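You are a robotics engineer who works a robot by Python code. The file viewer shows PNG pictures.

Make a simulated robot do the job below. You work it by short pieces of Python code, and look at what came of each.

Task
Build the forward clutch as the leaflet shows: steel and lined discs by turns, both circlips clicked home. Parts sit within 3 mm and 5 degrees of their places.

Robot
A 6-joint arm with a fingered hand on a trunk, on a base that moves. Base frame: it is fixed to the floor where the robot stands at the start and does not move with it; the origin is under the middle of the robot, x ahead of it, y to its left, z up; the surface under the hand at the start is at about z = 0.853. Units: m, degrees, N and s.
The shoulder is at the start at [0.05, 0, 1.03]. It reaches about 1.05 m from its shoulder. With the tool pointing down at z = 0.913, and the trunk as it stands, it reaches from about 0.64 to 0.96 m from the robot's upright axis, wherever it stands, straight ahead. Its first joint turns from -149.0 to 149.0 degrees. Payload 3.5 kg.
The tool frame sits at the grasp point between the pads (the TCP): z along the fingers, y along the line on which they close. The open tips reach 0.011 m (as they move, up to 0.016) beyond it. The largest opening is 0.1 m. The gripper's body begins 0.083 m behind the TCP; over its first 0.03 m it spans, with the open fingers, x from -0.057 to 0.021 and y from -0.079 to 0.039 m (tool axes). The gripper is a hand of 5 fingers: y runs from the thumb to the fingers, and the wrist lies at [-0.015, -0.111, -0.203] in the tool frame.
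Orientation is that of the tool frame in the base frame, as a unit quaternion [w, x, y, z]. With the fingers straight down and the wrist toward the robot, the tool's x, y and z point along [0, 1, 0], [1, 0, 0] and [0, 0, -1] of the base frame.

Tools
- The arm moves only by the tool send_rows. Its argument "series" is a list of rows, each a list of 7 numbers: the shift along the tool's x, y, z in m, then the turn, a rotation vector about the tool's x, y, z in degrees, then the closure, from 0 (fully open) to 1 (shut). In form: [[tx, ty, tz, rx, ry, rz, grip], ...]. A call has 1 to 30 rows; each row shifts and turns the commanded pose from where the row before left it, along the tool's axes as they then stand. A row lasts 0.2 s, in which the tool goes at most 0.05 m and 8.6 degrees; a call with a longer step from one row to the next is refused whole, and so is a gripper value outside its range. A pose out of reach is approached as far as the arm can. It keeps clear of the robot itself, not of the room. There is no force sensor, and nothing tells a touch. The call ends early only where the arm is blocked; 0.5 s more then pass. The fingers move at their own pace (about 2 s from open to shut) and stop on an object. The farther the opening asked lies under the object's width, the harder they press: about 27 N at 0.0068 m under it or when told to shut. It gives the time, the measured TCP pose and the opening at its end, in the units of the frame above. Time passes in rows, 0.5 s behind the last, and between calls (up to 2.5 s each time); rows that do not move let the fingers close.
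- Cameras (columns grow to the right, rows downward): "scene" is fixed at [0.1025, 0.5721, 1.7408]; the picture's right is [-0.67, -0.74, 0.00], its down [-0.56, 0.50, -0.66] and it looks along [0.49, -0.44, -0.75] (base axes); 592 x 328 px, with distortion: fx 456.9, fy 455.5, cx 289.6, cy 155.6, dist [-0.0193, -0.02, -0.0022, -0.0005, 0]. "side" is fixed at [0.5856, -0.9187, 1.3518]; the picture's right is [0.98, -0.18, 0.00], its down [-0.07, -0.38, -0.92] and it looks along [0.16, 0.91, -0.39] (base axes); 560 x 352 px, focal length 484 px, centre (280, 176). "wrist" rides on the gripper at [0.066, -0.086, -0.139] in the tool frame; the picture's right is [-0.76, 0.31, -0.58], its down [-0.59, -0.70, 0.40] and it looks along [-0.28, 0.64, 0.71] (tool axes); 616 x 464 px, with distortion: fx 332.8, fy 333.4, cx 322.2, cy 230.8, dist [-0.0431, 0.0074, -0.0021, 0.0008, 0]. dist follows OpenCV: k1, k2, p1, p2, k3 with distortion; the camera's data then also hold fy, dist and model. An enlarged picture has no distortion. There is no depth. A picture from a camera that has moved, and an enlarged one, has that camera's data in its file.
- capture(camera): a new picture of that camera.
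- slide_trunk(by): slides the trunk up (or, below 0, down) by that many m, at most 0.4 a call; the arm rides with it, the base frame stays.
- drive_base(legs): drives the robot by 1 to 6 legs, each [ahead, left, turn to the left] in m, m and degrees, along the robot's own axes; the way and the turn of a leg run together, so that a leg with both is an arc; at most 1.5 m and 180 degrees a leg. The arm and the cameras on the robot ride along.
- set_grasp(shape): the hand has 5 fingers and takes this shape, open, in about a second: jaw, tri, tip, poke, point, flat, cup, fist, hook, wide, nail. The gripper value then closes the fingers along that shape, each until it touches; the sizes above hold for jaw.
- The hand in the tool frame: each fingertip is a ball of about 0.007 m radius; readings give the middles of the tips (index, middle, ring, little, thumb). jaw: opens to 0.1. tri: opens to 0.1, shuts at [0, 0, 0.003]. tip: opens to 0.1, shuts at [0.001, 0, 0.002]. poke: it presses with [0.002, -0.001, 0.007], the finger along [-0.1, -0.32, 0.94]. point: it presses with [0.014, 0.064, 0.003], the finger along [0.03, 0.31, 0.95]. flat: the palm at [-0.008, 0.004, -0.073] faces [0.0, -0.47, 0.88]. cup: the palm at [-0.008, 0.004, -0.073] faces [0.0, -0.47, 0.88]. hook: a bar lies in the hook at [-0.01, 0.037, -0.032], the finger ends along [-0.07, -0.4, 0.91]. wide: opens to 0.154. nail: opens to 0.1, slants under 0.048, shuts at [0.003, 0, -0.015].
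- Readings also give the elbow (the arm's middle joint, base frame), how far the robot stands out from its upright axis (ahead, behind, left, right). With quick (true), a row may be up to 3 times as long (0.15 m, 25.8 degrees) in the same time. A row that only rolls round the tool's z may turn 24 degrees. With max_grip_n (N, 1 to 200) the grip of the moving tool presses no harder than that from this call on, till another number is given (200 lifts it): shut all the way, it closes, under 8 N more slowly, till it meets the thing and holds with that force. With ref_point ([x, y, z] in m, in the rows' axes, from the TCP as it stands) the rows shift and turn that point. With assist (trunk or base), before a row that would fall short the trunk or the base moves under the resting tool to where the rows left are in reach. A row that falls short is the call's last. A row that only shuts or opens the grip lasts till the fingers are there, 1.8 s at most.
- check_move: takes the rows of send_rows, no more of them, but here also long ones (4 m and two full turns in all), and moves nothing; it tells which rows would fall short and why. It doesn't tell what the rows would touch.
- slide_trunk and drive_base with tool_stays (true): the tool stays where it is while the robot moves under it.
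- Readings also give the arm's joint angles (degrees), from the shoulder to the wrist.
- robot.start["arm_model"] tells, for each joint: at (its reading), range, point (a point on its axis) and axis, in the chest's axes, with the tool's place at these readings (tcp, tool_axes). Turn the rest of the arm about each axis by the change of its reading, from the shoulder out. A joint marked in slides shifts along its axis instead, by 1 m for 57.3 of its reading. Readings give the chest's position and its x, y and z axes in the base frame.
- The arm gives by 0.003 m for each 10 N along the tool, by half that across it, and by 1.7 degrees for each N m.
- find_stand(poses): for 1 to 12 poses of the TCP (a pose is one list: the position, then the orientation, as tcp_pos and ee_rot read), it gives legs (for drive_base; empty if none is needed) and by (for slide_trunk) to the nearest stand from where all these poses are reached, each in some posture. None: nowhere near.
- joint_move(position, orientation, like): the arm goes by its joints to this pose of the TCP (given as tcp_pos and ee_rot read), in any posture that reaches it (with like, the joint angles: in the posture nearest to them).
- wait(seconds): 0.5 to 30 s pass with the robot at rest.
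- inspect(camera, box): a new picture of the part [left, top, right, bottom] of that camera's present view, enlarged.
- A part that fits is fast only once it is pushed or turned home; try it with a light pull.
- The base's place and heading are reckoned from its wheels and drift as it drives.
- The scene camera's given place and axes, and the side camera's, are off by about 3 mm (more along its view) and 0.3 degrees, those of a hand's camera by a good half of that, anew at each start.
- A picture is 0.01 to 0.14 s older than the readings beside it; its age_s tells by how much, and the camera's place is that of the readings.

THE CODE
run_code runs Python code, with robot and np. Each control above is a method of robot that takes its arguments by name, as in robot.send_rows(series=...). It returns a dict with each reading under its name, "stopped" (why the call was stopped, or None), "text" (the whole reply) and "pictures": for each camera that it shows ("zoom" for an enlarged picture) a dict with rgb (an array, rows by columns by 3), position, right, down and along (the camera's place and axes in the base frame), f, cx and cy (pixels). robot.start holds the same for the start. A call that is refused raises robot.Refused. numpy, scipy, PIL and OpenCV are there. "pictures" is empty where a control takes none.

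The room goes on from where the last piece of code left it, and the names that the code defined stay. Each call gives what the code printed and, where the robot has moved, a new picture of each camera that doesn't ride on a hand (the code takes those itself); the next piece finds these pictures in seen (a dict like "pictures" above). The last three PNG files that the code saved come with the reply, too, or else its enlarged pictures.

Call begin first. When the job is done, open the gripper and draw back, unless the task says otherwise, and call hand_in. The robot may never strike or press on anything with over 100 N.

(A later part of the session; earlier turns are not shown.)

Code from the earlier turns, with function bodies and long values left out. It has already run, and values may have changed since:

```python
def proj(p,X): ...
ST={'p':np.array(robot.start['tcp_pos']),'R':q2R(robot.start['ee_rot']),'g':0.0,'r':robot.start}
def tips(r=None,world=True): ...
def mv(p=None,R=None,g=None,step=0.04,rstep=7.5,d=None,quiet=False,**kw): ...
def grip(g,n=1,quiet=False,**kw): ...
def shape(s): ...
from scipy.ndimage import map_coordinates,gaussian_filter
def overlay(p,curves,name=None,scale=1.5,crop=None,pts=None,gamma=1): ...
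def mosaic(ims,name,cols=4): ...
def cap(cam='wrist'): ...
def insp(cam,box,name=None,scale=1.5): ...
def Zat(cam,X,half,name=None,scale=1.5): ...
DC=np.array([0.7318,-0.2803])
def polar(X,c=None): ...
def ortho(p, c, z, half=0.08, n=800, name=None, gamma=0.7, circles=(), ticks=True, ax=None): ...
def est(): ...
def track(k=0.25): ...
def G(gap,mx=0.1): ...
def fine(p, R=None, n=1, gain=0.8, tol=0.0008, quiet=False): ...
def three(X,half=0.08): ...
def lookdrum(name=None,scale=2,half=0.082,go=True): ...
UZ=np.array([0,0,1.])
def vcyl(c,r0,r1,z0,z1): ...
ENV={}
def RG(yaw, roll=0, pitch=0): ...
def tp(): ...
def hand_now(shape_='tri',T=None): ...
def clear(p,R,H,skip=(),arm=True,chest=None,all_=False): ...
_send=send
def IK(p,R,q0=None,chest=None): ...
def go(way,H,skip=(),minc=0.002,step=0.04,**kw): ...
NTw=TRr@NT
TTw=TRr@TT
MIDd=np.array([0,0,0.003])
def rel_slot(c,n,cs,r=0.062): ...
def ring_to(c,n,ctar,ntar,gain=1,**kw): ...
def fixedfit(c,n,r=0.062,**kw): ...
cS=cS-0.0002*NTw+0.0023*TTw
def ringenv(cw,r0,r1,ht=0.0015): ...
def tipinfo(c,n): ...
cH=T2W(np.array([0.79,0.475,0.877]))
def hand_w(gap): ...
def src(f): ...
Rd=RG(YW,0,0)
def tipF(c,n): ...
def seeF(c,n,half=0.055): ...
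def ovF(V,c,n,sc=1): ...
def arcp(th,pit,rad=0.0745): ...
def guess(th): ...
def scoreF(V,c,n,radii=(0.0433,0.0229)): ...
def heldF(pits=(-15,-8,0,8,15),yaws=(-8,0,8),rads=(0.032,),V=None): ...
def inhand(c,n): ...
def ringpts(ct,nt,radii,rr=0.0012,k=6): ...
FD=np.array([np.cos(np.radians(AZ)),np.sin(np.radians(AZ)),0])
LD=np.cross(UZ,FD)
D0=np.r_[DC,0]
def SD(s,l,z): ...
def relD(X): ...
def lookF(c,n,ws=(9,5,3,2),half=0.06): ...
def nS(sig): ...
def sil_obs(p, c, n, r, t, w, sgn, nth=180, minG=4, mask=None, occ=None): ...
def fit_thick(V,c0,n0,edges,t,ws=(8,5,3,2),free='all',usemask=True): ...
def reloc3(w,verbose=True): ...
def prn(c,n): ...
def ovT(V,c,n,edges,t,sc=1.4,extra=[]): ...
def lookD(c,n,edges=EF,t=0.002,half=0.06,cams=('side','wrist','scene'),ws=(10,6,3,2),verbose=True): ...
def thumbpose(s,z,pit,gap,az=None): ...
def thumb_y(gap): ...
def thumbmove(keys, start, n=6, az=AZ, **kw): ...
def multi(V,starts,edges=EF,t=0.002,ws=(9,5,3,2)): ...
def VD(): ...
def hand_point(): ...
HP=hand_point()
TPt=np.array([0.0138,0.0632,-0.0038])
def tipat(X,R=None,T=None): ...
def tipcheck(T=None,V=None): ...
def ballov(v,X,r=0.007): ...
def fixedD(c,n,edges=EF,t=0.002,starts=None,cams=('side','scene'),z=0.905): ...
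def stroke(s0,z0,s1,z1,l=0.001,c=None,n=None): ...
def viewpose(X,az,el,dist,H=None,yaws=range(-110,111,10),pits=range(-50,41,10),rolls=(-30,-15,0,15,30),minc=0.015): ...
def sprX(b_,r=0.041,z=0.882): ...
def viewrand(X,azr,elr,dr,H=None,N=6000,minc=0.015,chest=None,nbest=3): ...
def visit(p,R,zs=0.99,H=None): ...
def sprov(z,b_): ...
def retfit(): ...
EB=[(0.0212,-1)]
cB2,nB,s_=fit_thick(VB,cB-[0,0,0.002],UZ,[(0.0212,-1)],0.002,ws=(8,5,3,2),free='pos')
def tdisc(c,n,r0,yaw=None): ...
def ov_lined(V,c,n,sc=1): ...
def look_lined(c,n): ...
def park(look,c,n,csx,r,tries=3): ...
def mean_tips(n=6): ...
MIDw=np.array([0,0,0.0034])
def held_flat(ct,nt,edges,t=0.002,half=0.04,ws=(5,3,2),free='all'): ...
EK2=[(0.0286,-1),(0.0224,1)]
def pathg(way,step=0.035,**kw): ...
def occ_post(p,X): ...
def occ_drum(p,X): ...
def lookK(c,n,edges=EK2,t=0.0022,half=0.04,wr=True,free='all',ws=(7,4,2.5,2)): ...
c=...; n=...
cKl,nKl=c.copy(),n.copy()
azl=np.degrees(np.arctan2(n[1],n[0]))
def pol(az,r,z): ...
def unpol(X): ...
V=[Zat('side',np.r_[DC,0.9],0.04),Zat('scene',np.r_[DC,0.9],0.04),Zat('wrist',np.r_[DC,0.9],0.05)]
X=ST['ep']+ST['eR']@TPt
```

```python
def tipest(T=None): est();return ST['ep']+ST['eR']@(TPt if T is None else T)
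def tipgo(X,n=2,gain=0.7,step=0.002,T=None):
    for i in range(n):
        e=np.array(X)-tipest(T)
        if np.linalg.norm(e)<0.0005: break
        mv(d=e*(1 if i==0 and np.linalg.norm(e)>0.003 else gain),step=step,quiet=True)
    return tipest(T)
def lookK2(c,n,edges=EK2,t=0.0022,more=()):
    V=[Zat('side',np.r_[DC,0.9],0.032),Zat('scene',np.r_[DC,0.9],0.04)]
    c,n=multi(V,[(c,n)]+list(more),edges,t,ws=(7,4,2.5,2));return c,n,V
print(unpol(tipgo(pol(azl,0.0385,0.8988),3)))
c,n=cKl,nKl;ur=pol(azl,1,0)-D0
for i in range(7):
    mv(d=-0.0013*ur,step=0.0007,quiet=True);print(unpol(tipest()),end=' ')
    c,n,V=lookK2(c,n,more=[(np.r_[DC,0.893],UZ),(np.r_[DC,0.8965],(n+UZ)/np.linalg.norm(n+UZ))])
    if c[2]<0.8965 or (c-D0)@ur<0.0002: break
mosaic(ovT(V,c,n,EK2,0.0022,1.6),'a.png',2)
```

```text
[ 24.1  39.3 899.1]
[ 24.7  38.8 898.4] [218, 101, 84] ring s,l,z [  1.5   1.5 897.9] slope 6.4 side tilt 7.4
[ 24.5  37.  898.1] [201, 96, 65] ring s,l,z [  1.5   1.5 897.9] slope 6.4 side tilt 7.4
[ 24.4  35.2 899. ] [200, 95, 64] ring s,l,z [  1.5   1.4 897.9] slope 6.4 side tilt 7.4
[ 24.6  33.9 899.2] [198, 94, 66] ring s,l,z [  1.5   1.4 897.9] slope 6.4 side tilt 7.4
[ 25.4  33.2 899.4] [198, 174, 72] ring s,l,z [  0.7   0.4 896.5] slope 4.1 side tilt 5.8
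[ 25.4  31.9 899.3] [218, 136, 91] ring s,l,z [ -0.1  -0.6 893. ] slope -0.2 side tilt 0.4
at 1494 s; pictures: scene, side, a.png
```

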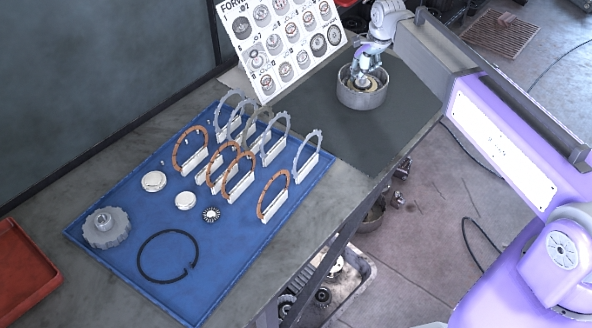

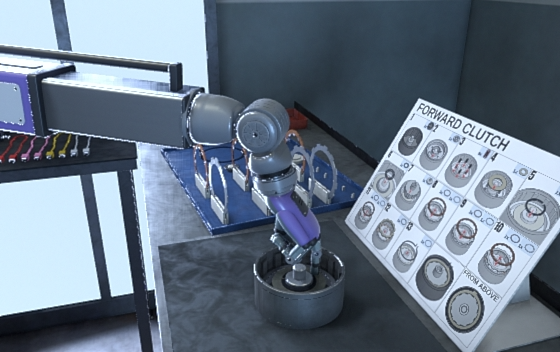

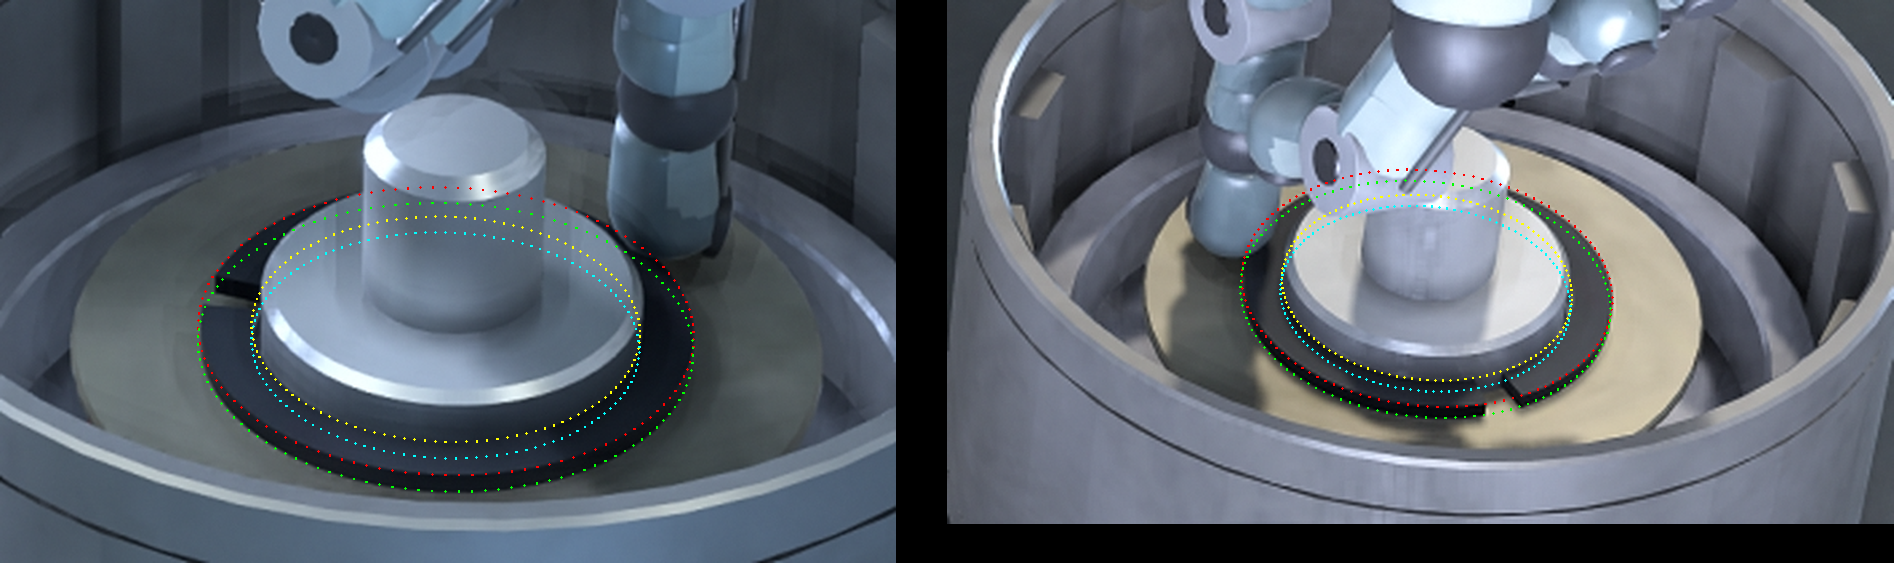

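```python
cKl,nKl=c.copy(),n.copy()
mv(d=0.004*ur+[0,0,0.003],step=0.002,quiet=True);mv(d=[0,0,0.02],step=0.01,quiet=True)
a=insp('side',[480,150,560,235]);b=insp('side',[400,130,500,215]);d_=insp('side',[380,205,500,335])
mosaic([overlay(x,[],scale=1.5) for x in (a,b,d_)],'a.png',2)
import glob,os
print(sorted(glob.glob('*.png'),key=os.path.getmtime)[-3:],[f for f in os.listdir('.') if not f[0].isdigit()][:40])
```

```text
['m2.png', 'b.png', 'a.png'] ['now.json', '.link', 'm2.png', '.new', 'a.png', '.mark', 'w_tri.png', 'c.png', 'w.png', '.shown', 'o1.png', 'd.png', 'w_wide.png', 'printed.txt', 'w_nail.png', 'o2.png', 'pics', 'o.png', 'w_tip.png', 'm.png', 'b.png']
at 1495 s; pictures: scene, side, a.png
```

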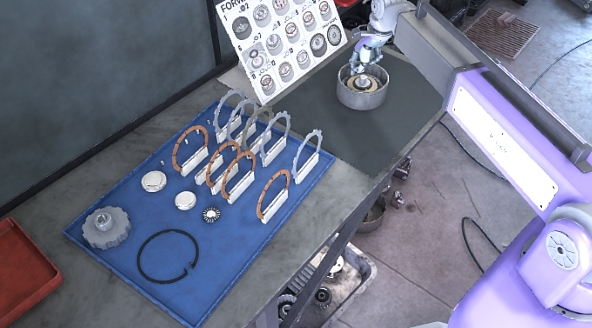

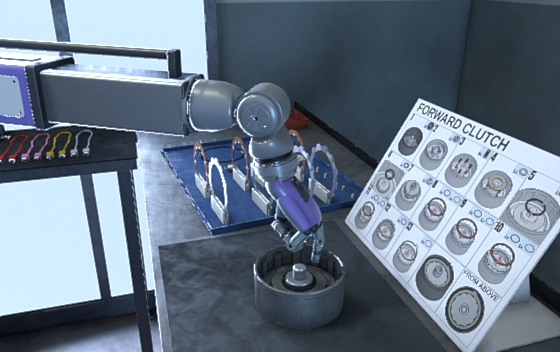

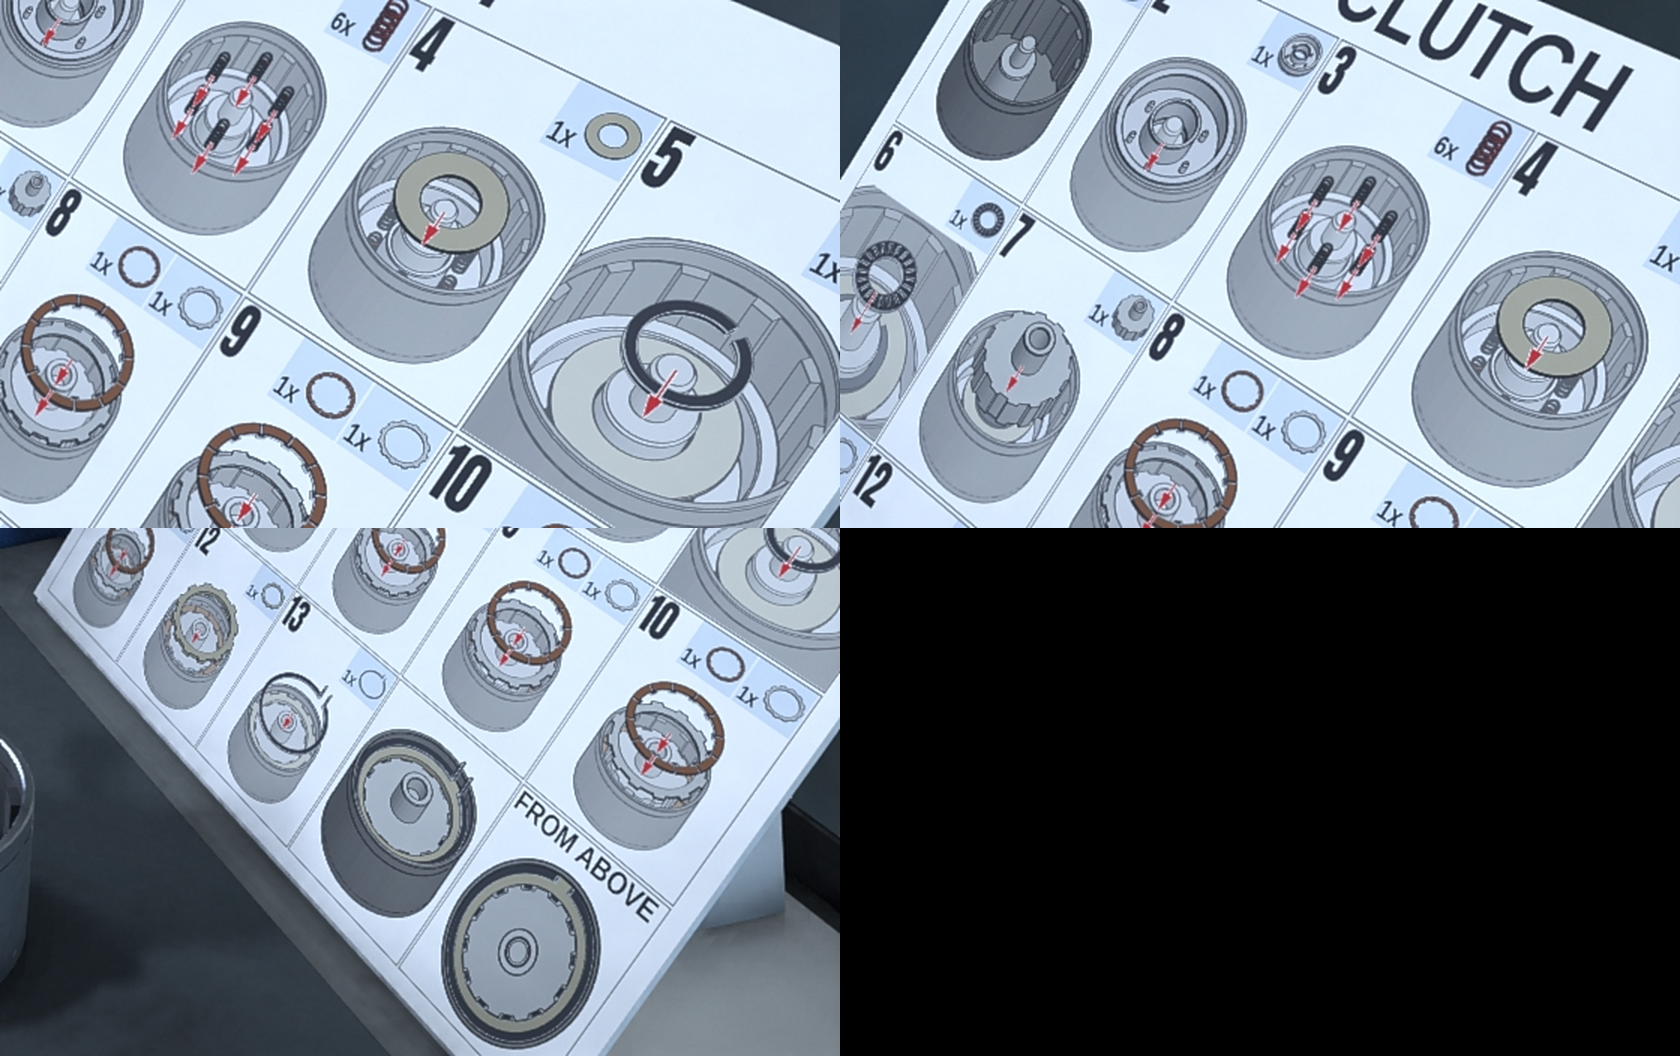

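```python
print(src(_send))
print(unpol(tipgo(pol(azl,0.0290,0.906),3,step=0.005)));print(unpol(tipgo(pol(azl,0.0287,0.902),3)))
c,n,V=lookK2(cKl,nKl);I=ovT(V,c,n,EK2,0.0022,1)
for d_ in (0.003,0.003,0.003):
    mv(d=[0,0,-d_],step=0.001,quiet=True);X=tipest();zc=(ST['p']+ST['R']@TPt)[2]
    print('tip',unpol(X),'arm give mm',round((X[2]-zc)*1000,1),'finger',tips(world=False)[0],end=' ');c,n,V=lookK2(c,n)
I+=ovT(V,c,n,EK2,0.0022,1);mosaic(I,'a.png',2)
```

```text
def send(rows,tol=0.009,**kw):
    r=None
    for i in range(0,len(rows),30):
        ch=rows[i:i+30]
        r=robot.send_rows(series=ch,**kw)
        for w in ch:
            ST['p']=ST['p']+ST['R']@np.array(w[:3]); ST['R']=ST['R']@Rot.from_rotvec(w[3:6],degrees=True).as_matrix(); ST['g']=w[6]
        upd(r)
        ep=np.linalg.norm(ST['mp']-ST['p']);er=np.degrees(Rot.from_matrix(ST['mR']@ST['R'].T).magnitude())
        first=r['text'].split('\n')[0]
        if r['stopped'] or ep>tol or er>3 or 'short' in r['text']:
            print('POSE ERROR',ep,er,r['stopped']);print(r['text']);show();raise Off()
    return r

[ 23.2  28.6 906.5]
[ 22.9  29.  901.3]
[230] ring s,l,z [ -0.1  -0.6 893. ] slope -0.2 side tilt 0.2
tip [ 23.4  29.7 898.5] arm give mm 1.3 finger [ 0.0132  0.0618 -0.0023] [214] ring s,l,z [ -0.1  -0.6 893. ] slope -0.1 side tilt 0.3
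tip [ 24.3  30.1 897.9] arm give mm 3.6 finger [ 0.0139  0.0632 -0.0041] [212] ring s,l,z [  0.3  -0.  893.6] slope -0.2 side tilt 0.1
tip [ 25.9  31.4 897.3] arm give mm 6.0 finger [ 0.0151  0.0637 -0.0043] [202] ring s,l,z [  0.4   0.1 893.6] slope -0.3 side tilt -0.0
at 1503 s; pictures: scene, side, a.png
```

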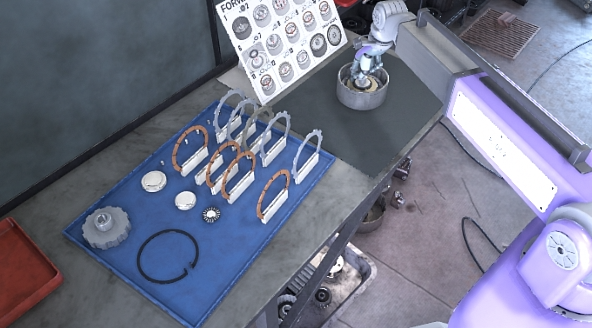

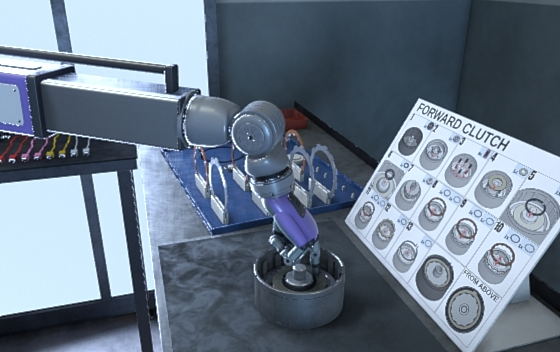

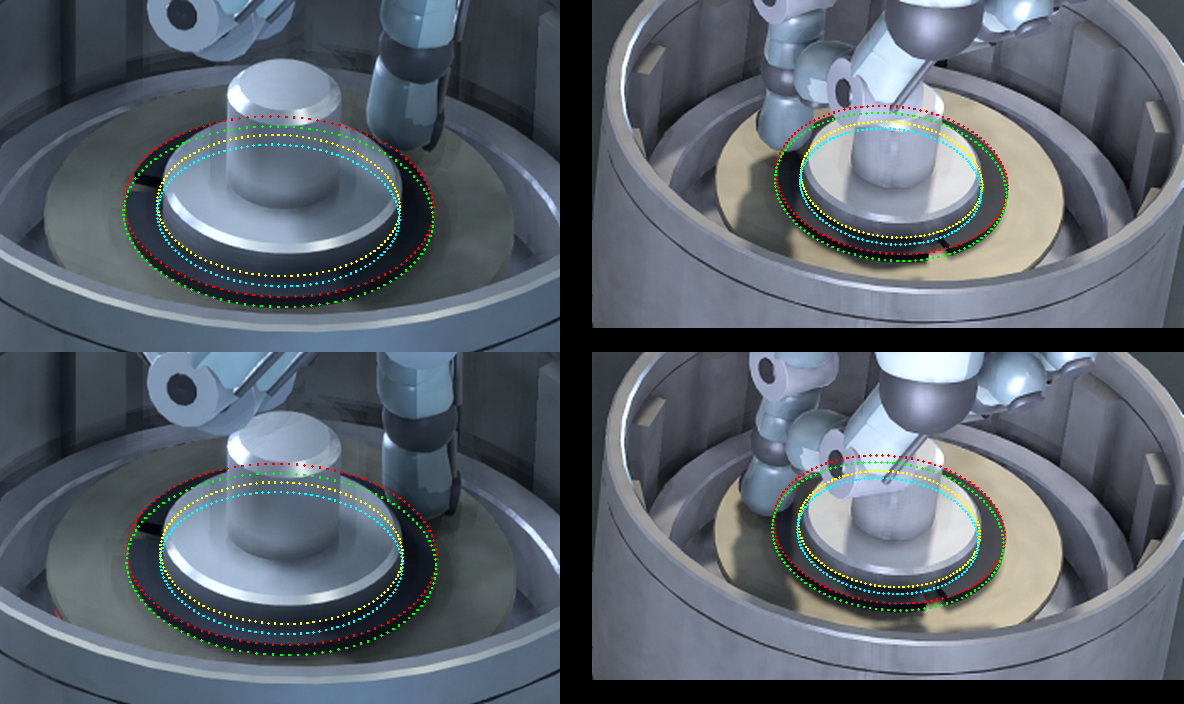

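```python
def gapaz(v,c,r0=0.024,r1=0.0275,a0=140,a1=175):
    A=np.arange(a0,a1,0.1);I=np.array([np.mean([map_coordinates(v['rgb'].astype(float).mean(2),proj(v,pol(a,r,c[2]+0.0011)).T[::-1],order=1)[0] for r in (0.0255,0.0265,0.0275)]) for a in A]);m=I>(np.median(I)+I.max())/2;return round(float(A[m].mean()),2),round(float(np.ptp(A[m])),1)
mv(d=[0,0,0.012],step=0.002,quiet=True);robot.wait(seconds=0.5)
c,n,V=lookK2(c,n);print('gap',gapaz(V[1],c))
print(unpol(tipgo(pol(azl,0.0288,0.9025),3)))
mv(d=[0,0,-0.003],step=0.001,quiet=True);print(unpol(tipest()))
ut=np.cross(UZ,ur);mv(d=-0.007*ut-0.0008*ur,step=0.001,quiet=True);print(unpol(tipest()))
mv(d=[0,0,0.008],step=0.002,quiet=True);mv(d=[0,0,0.06],step=0.02,quiet=True);track();robot.wait(seconds=0.5)
c,n,V=lookK2(c,n);print('gap',gapaz(V[1],c));I=ovT(V,c,n,EK2,0.0022,1.5)
c_,n_,V_=fixedD(SD(0,0,0.8905),UZ,starts=[(SD(0,0,z_),UZ) for z_ in (0.8905,0.8915)])
mosaic(I,'a.png',2)
```

```text
[235] ring s,l,z [  0.3  -0.  893.6] slope -0.3 side tilt 0.0
gap (167.76, 26.1)
[ 25.1  29.4 902.7]
[ 25.   29.4 899.6]
[ 12.8  30.8 899.7]
[245] ring s,l,z [  0.3   0.1 893.6] slope -0.1 side tilt -0.1
gap (168.75, 12.3)
[111, 107] ring s,l,z [  1.4  -1.5 890.8] slope 3.7 side tilt -2.1
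at 1513 s; pictures: scene, side, a.png
```

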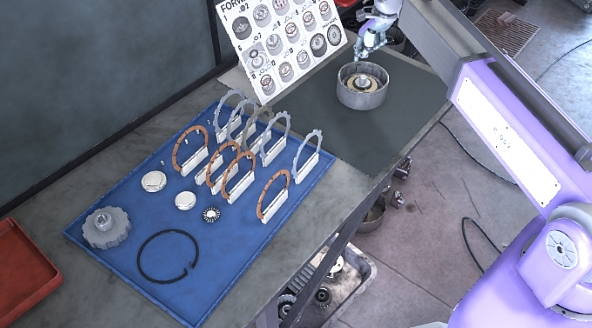

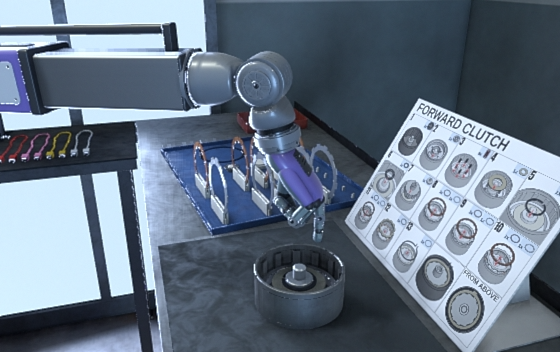

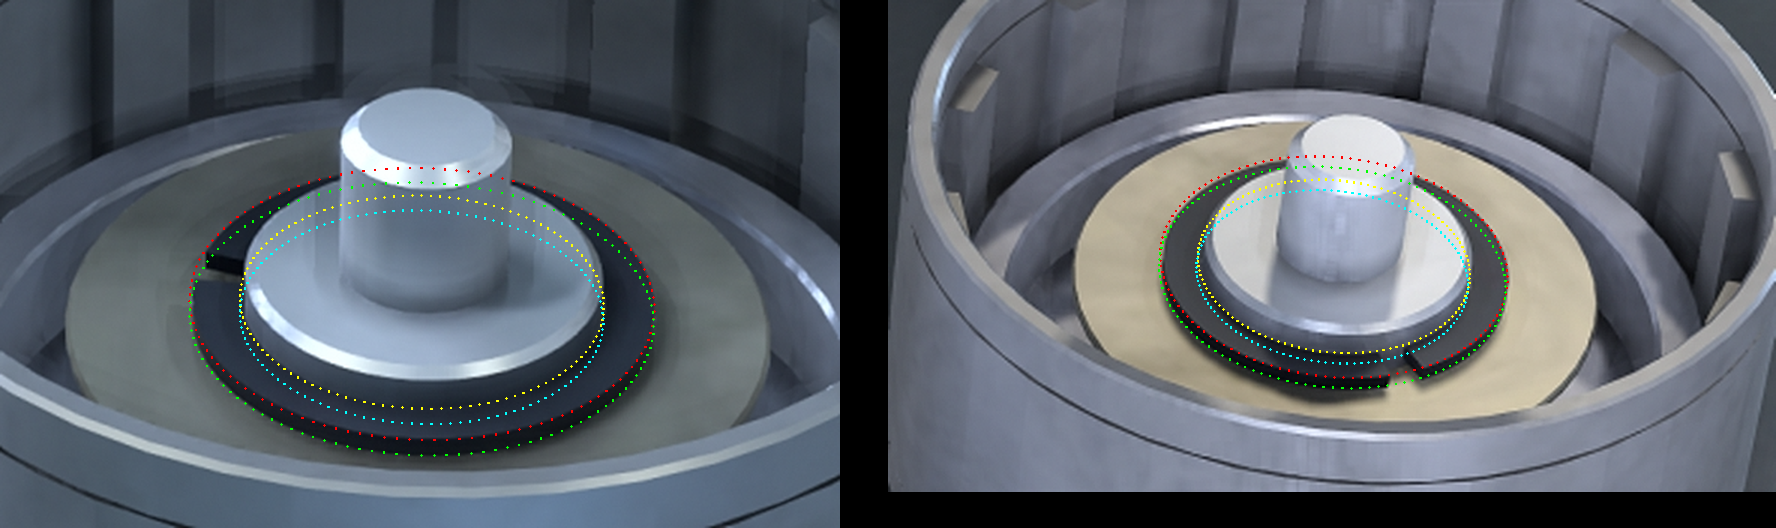

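```python
V=[Zat(k,np.r_[DC,0.905],0.06) for k in ('side','scene')];c_,n_=multi(V,[(SD(0,0,z_),UZ) for z_ in (0.8905,0.891)],[(0.0434,-1)],0.002,ws=(4,3,2))
ENV['clipD']=vcyl(DC,0.0224,0.0286,0.8925,0.8947);ENV['clip']=ENV['clip'];cB=cB2.copy()
Hb=hand_w(0.05)
for yw in (45,50,55,60,65,70,75,80,90):
    R=RG(yw,0,0);p=cB-R@MIDw;best=None
    for dN in (-0.02,-0.01,0,0.01,0.02):
        for dT in (0,0.015,0.03):
            cl=min(clear(p+t*(dN*NTw+dT*TTw+0.12*UZ),R,Hb,skip=('brg','table','clip'))[:2] for t in np.linspace(0,1.2,13))
            if best is None or cl[0]>best[0][0]: best=(cl,dN,dT)
    print(yw,IK(p,R),best)
```

```text
[95, 94] ring s,l,z [ -0.3  -0.7 890.3] slope 0.0 side tilt -1.5
45 (array([-21.2,  78.7,   0. ,   7.1,  19.7, -45.8, -33.4]), True) ((-0.0003, 'L4'), -0.02, 0)
50 (array([-20.5,  78.8,   0. ,   7.4,  23.5, -48. , -40.6]), True) ((0.0019, 'L4'), -0.02, 0)
55 (array([-19.7,  78.9,   0. ,   7.8,  26.7, -50.5, -47.2]), True) ((0.0034, 'L2'), -0.02, 0)
60 (array([-19.1,  79. ,   0. ,   8.2,  29.4, -53.2, -53.4]), True) ((0.0029, 'L2'), -0.02, 0)
65 (array([-18.5,  79.1,   0. ,   8.6,  31.7, -56.1, -59.1]), True) ((0.002, 'L2'), -0.02, 0)
70 (array([-18. ,  79.3,   0. ,   9. ,  33.5, -59.2, -64.3]), True) ((-0.0004, 'L2'), -0.02, 0)
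75 (array([-17.6,  79.4,   0. ,   9.5,  34.9, -62.3, -69.3]), True) ((-0.0037, 'L2'), -0.02, 0)
80 (array([-17.3,  79.6,   0. ,  10. ,  36. , -65.4, -74. ]), True) ((-0.0071, 'L2'), -0.02, 0)
90 (array([-16.9,  79.9,   0. ,  11.1,  37.3, -71.8, -82.6]), True) ((-0.0136, 'L2'), -0.02, 0)
at 1513 s; pictures: 3436_zoom.png, 3437_zoom.png
```

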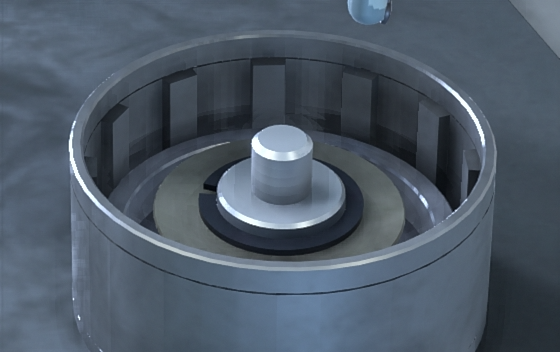

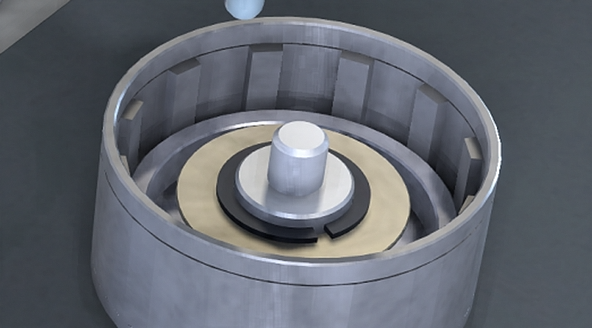

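View /tmp

```text
4.0K	/tmp
```

```python
import linecache
ks=sorted([k for k in linecache.cache.keys() if str(k).startswith('code')],key=lambda s:int(s[4:]) if s[4:].isdigit() else -1)
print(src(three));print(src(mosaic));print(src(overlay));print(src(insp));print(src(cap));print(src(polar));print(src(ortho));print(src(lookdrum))
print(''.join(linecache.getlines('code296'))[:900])
a=robot.capture(camera='scene')['pictures']['scene']['rgb'];b=robot.capture(camera='side')['pictures']['side']['rgb']
mosaic([a,b,Zat('scene',np.array([0.72,0.36,0.89]),0.2)['rgb'],Zat('side',np.r_[DC,0.9],0.07)['rgb']],'a.png',2)
import os;print(os.getcwd(),os.listdir('.')[:60])
```

```text
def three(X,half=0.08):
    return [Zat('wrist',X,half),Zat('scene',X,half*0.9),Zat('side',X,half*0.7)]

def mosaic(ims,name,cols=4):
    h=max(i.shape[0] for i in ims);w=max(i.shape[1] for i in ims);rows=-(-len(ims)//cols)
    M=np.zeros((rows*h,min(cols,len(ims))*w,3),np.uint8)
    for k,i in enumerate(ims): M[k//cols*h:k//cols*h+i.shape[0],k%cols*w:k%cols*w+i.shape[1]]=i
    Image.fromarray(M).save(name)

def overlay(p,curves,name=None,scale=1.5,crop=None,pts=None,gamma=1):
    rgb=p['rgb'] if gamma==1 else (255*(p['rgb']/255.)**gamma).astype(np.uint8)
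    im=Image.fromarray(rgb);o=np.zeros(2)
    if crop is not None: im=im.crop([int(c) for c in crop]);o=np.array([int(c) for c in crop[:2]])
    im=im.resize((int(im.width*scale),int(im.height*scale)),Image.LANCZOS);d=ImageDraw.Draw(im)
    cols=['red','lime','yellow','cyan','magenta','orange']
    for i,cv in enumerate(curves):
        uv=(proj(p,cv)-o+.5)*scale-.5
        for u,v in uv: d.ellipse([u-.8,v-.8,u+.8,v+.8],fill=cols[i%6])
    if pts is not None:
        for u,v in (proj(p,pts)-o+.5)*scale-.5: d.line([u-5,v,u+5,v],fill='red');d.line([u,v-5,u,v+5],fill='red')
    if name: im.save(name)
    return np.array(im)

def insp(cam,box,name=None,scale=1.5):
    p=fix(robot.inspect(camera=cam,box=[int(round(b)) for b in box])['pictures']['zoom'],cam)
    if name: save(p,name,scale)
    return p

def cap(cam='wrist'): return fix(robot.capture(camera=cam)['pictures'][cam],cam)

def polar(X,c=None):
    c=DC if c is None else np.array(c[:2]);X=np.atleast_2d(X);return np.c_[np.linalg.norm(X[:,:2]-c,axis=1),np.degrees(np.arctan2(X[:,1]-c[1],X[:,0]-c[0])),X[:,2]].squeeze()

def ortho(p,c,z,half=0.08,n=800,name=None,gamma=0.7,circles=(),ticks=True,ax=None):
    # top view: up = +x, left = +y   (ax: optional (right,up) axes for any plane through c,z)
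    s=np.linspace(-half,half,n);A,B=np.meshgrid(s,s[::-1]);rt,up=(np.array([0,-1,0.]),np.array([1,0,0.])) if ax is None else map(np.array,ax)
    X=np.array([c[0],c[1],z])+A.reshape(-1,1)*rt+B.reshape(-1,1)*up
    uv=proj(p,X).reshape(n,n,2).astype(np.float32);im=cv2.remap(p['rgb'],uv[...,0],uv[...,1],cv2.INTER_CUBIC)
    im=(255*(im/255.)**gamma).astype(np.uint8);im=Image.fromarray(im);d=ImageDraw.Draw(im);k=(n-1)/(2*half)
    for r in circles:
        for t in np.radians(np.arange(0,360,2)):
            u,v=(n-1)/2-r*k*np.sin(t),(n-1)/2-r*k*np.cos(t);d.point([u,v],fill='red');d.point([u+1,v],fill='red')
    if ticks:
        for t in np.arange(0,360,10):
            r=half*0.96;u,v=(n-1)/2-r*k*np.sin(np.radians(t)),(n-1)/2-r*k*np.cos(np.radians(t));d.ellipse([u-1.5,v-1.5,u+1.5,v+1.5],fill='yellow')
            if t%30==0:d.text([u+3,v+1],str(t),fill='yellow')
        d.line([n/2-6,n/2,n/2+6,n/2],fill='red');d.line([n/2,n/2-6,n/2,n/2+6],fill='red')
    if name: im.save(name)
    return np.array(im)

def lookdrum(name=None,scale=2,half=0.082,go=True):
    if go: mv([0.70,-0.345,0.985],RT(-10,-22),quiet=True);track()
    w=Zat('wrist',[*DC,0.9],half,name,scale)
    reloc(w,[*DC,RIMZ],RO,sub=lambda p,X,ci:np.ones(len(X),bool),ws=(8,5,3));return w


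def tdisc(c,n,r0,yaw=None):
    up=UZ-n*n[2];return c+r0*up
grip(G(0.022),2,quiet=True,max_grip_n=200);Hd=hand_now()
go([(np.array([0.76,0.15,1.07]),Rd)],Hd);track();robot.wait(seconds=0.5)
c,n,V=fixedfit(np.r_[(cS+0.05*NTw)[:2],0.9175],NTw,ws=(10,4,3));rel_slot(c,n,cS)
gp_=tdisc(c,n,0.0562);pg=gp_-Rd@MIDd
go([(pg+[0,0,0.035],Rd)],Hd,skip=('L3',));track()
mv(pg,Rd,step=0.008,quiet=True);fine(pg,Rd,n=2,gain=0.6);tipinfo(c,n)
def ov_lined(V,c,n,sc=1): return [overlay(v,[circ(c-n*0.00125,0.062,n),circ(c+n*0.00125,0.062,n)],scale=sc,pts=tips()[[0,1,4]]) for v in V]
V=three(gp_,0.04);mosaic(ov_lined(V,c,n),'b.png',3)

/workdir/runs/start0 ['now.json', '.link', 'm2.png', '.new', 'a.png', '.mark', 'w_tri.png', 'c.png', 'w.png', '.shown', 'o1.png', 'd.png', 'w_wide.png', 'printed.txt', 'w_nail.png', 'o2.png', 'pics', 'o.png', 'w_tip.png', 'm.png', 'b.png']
at 1513 s; pictures: a.png
```

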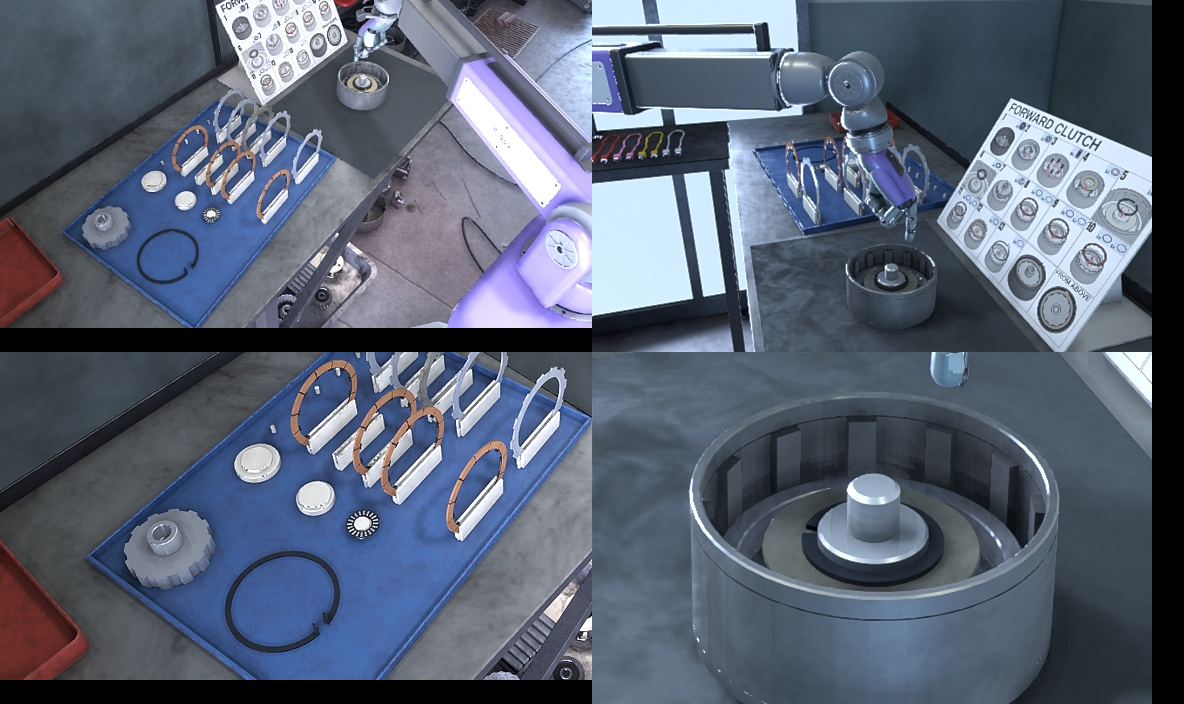

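```python
a=insp('side',[370,130,490,205],scale=1);b=insp('side',[440,165,560,240],scale=1);c_=insp('side',[345,180,465,255],scale=1);d_=insp('side',[400,245,540,333],scale=1)
e_=Zat('scene',cB,0.03);f_=Zat('scene',np.array(cH),0.06)
mosaic([x['rgb'] for x in (a,b,c_,d_,e_,f_)],'a.png',2)
print(cB,cH,EB)
```

```text
[0.6699 0.3037 0.866 ] [0.8    0.5015 0.877 ] [(0.0212, -1)]
at 1513 s; pictures: a.png
```

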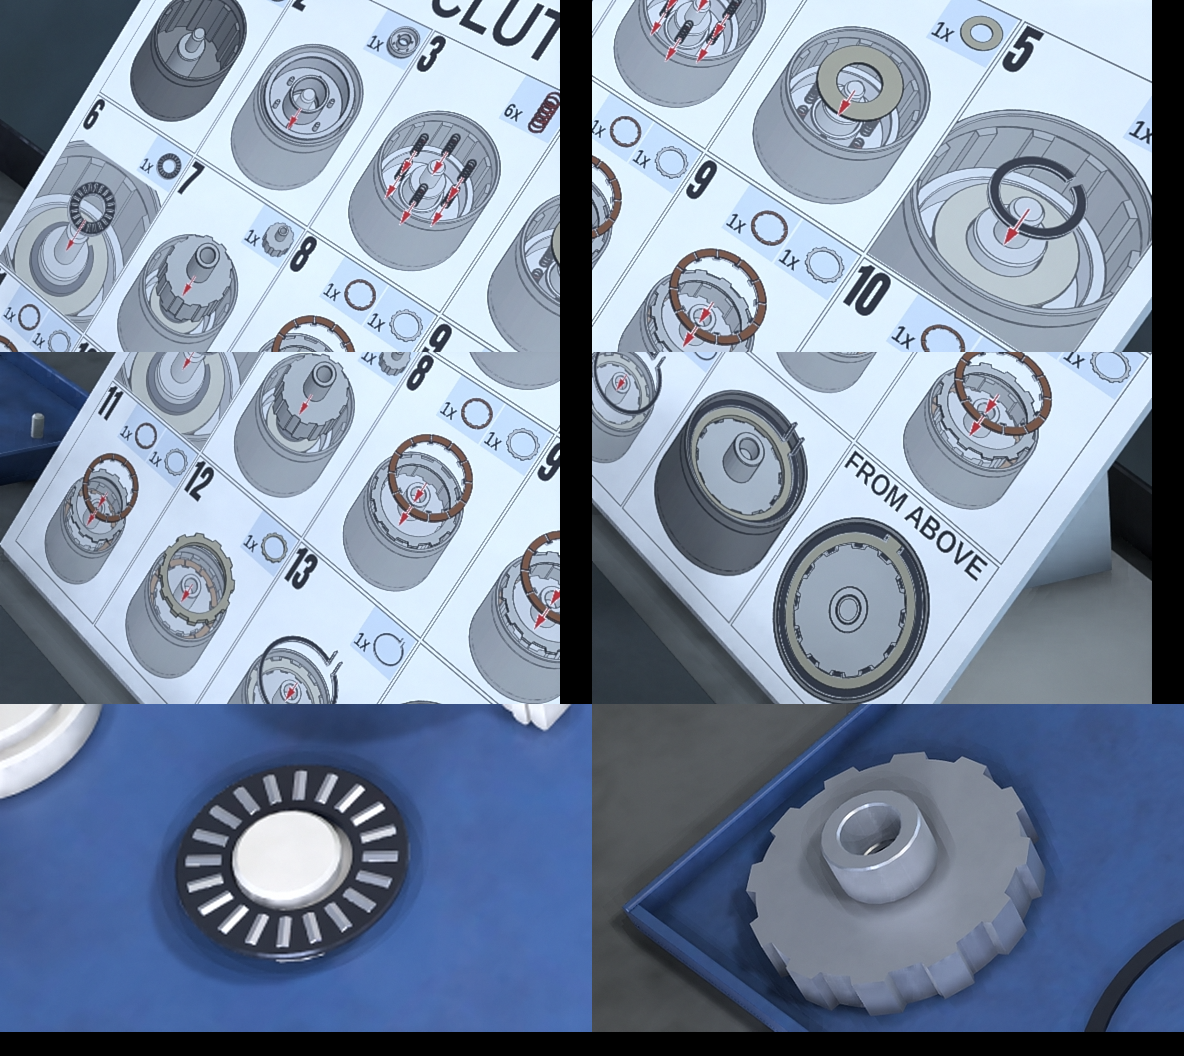

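```python
mv(d=[0,0,0.07],quiet=True);track()
shape('tri');grip(G(0.022),2,quiet=True,max_grip_n=200);Hd=hand_now();tp()
go([(np.array([0.72,-0.1,1.07]),RG(-5,0,-5)),(np.array([0.70,0.15,1.07]),Rd)],Hd);track();robot.wait(seconds=0.5)
cs2=cS-0.05*NTw
c,n,V=fixedfit(np.r_[cs2[:2],0.9175],NTw,ws=(10,4,3));rel_slot(c,n,cs2)
gp_=tdisc(c,n,0.0562);pg=gp_-Rd@MIDd
go([(pg+[0,0,0.035],Rd)],Hd,skip=('L2',));track()
mv(pg,Rd,step=0.008,quiet=True);fine(pg,Rd,n=2,gain=0.6);tipinfo(c,n)
V=three(gp_,0.04);mosaic(ov_lined(V,c,n),'b.png',3)
```

```text
1516.8 gap 0.0213 idx [ 9.1 18.2  4.4] thumb [  0.  -18.3   3.3] mid [-9.1 17.7  3.6]
path clearance (0.0697, 'S2', (9, 18, 4), array([0.708, 0.046, 1.07 ])) IK bad [] 0 end q [-11.3  98.4   0.    4.7   1.6 -61.4  -2.7]
yaw -0.2 tilt 0.0 low N,T mm [-0.1 -0.1] z 0.8556 hand z 1.0741
path clearance (0.036, 'L4', (9, 18, 4), array([0.684, 0.207, 1.012])) IK bad [] 0 end q [-17.3  92.5   0.    4.3  -2.5 -55.5   4.3]
fine err mm [ 0.4  1.  -0.8] rot [-0.02 -0.22  0.07]
tips off plane [ 17.4  18.5 -17.5] radius [55.7 55.4 55. ]
at 1526 s; pictures: scene, side, b.png
```

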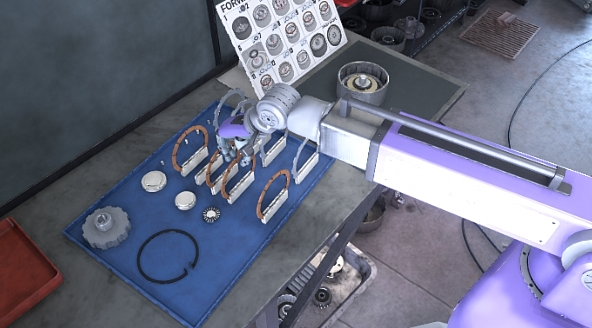

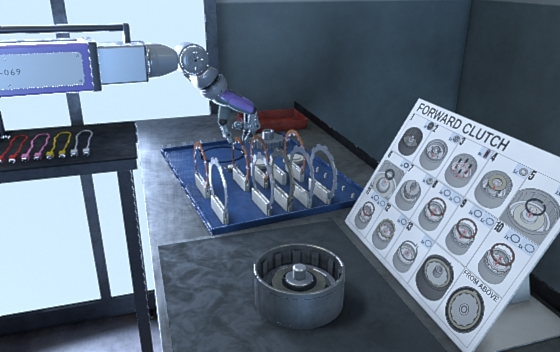

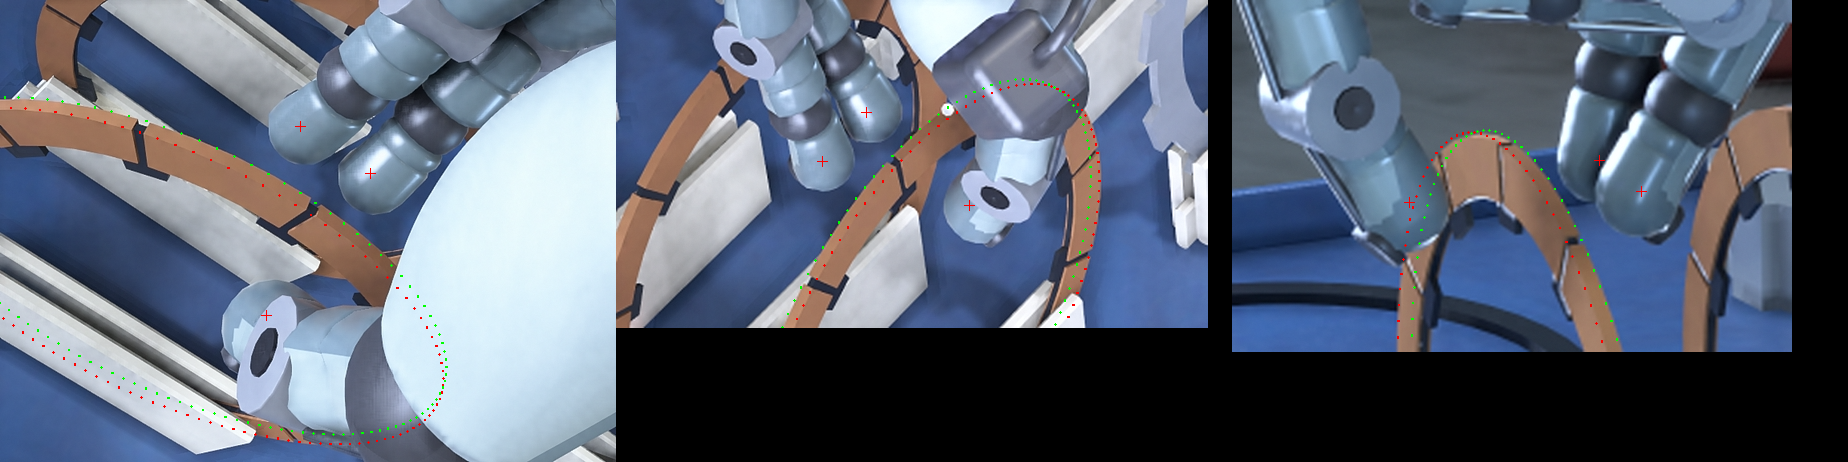

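```python
mv(d=[0,0,0.001],quiet=True)
for i in range(3): grip(1,1,max_grip_n=15,quiet=True)
tp();c,n,V=look_lined(c,n);tipinfo(c,n)
mv(d=[0,0,0.042],step=0.005,quiet=True);c,n,V=look_lined(c+[0,0,0.042],n);rel_slot(c,n,cs2);tipinfo(c,n)
csx=cS+0.0505*NTw
mv(d=[0,0,0.095],step=0.012,quiet=True);c,n,V=look_lined(c+[0,0,0.095],n);rel_slot(c,n,cs2);tipinfo(c,n)
mosaic(ov_lined(V,c,n,1.4),'a.png',2)
```

```text
1529.1 gap 0.0001 idx [8.7 5.2 1.7] thumb [ 0.3 -6.9  3.1] mid [-10.9   4.7   3.5]
tips off plane [ 5.3  5.1 -6.7] radius [58.3 57.  56.5]
yaw -1.8 tilt 0.2 low N,T mm [-0.5 -1.6] z 0.8991 hand z 1.0208
tips off plane [ 5.8  5.9 -6.2] radius [58.5 56.6 57.7]
yaw 3.1 tilt -1.4 low N,T mm [-3.4  0.2] z 0.9936 hand z 1.113
tips off plane [ 7.3  7.3 -5.2] radius [55.8 54.2 55.3]
at 1533 s; pictures: scene, side, a.png
```

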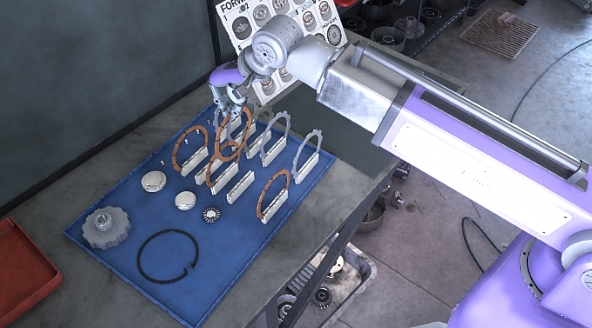

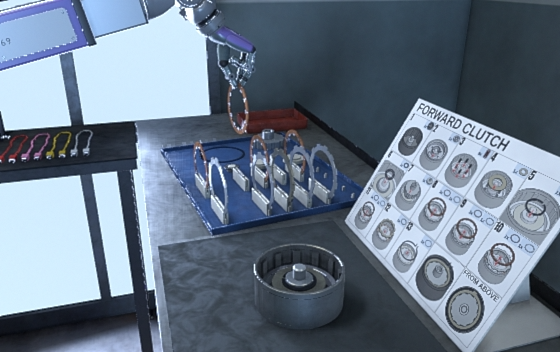

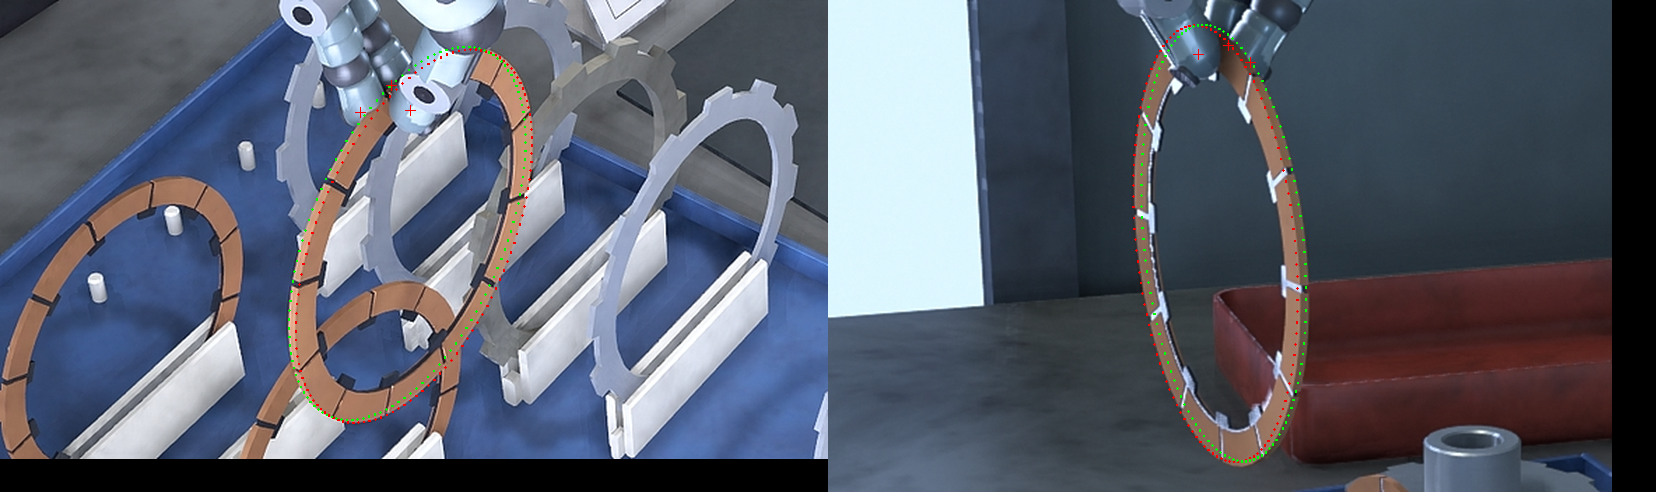

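```python
ctar=np.r_[csx[:2],0.8855+0.062+0.008];p1,R1=ring_to(c,n,ctar,NTw);mv(np.r_[p1[:2],ST['p'][2]],R1,step=0.015,quiet=True);mv(p1,R1,step=0.01,quiet=True)
c,n=ctar.copy(),NTw.copy()
c,n,ok=park(look_lined,c,n,csx,0.062);print(ok)
if ok: L2now=(c,n);ENV['L2']=ringenv(c,0.047,0.062,0.002)
c,n,V=look_lined(c,n);mosaic(ov_lined(V,c,n,1.4),'a.png',2)
```

```text
yaw -3.6 tilt 1.6 low N,T mm [2.2 2. ] z 0.8948 hand z 1.0135
yaw -1.2 tilt 1.4 low N,T mm [-0.3  1.1] z 0.8879 hand z 1.0094
yaw -7.8 tilt 3.5 low N,T mm [ 4.3 -2.3] z 0.8865 hand z 1.0084
yaw 4.2 tilt 0.7 low N,T mm [-3.1  4.8] z 0.8875 hand z 1.0075
yaw 1.3 tilt 0.6 low N,T mm [-1.4  0. ] z 0.8862 hand z 1.0066
yaw 1.0 tilt 0.6 low N,T mm [-0.7  0.3] z 0.8867 hand z 1.0088
yaw 0.1 tilt 0.8 low N,T mm [0.4 0.6] z 0.8871 hand z 1.0078
yaw 0.3 tilt 0.8 low N,T mm [-0.4  0.5] z 0.8875 hand z 1.009
yaw 0.3 tilt 0.8 low N,T mm [-0.3  0.4] z 0.8875 hand z 1.0086
yaw -0.7 tilt 0.7 low N,T mm [ 0.8 -0.7] z 0.8868 hand z 1.0085
yaw -0.3 tilt 0.5 low N,T mm [-0.2 -1.8] z 0.8871 hand z 1.0083
yaw -0.4 tilt 0.4 low N,T mm [ 0.1 -2. ] z 0.8837 hand z 1.0048
yaw -0.4 tilt 0.5 low N,T mm [-0.7 -1.9] z 0.8831 hand z 1.0053
yaw -0.2 tilt 0.5 low N,T mm [-0.6 -2.6] z 0.8821 hand z 1.0024
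yaw -0.5 tilt 0.7 low N,T mm [ 0.2 -3.2] z 0.8785 hand z 0.9978
yaw -0.3 tilt 0.2 low N,T mm [ 0.2 -2.7] z 0.8743 hand z 0.9938
yaw -0.4 tilt 0.9 low N,T mm [ 0.3 -1.8] z 0.8675 hand z 0.988
yaw 0.5 tilt 0.2 low N,T mm [ 0.1 -2.4] z 0.8611 hand z 0.9829
yaw 0.4 tilt 0.7 low N,T mm [ 0.4 -2.4] z 0.8584 hand z 0.9789
yaw 0.3 tilt 0.5 low N,T mm [ 0.4 -0.3] z 0.8556 hand z 1.0385
True
at 1557 s; pictures: scene, side, a.png
```

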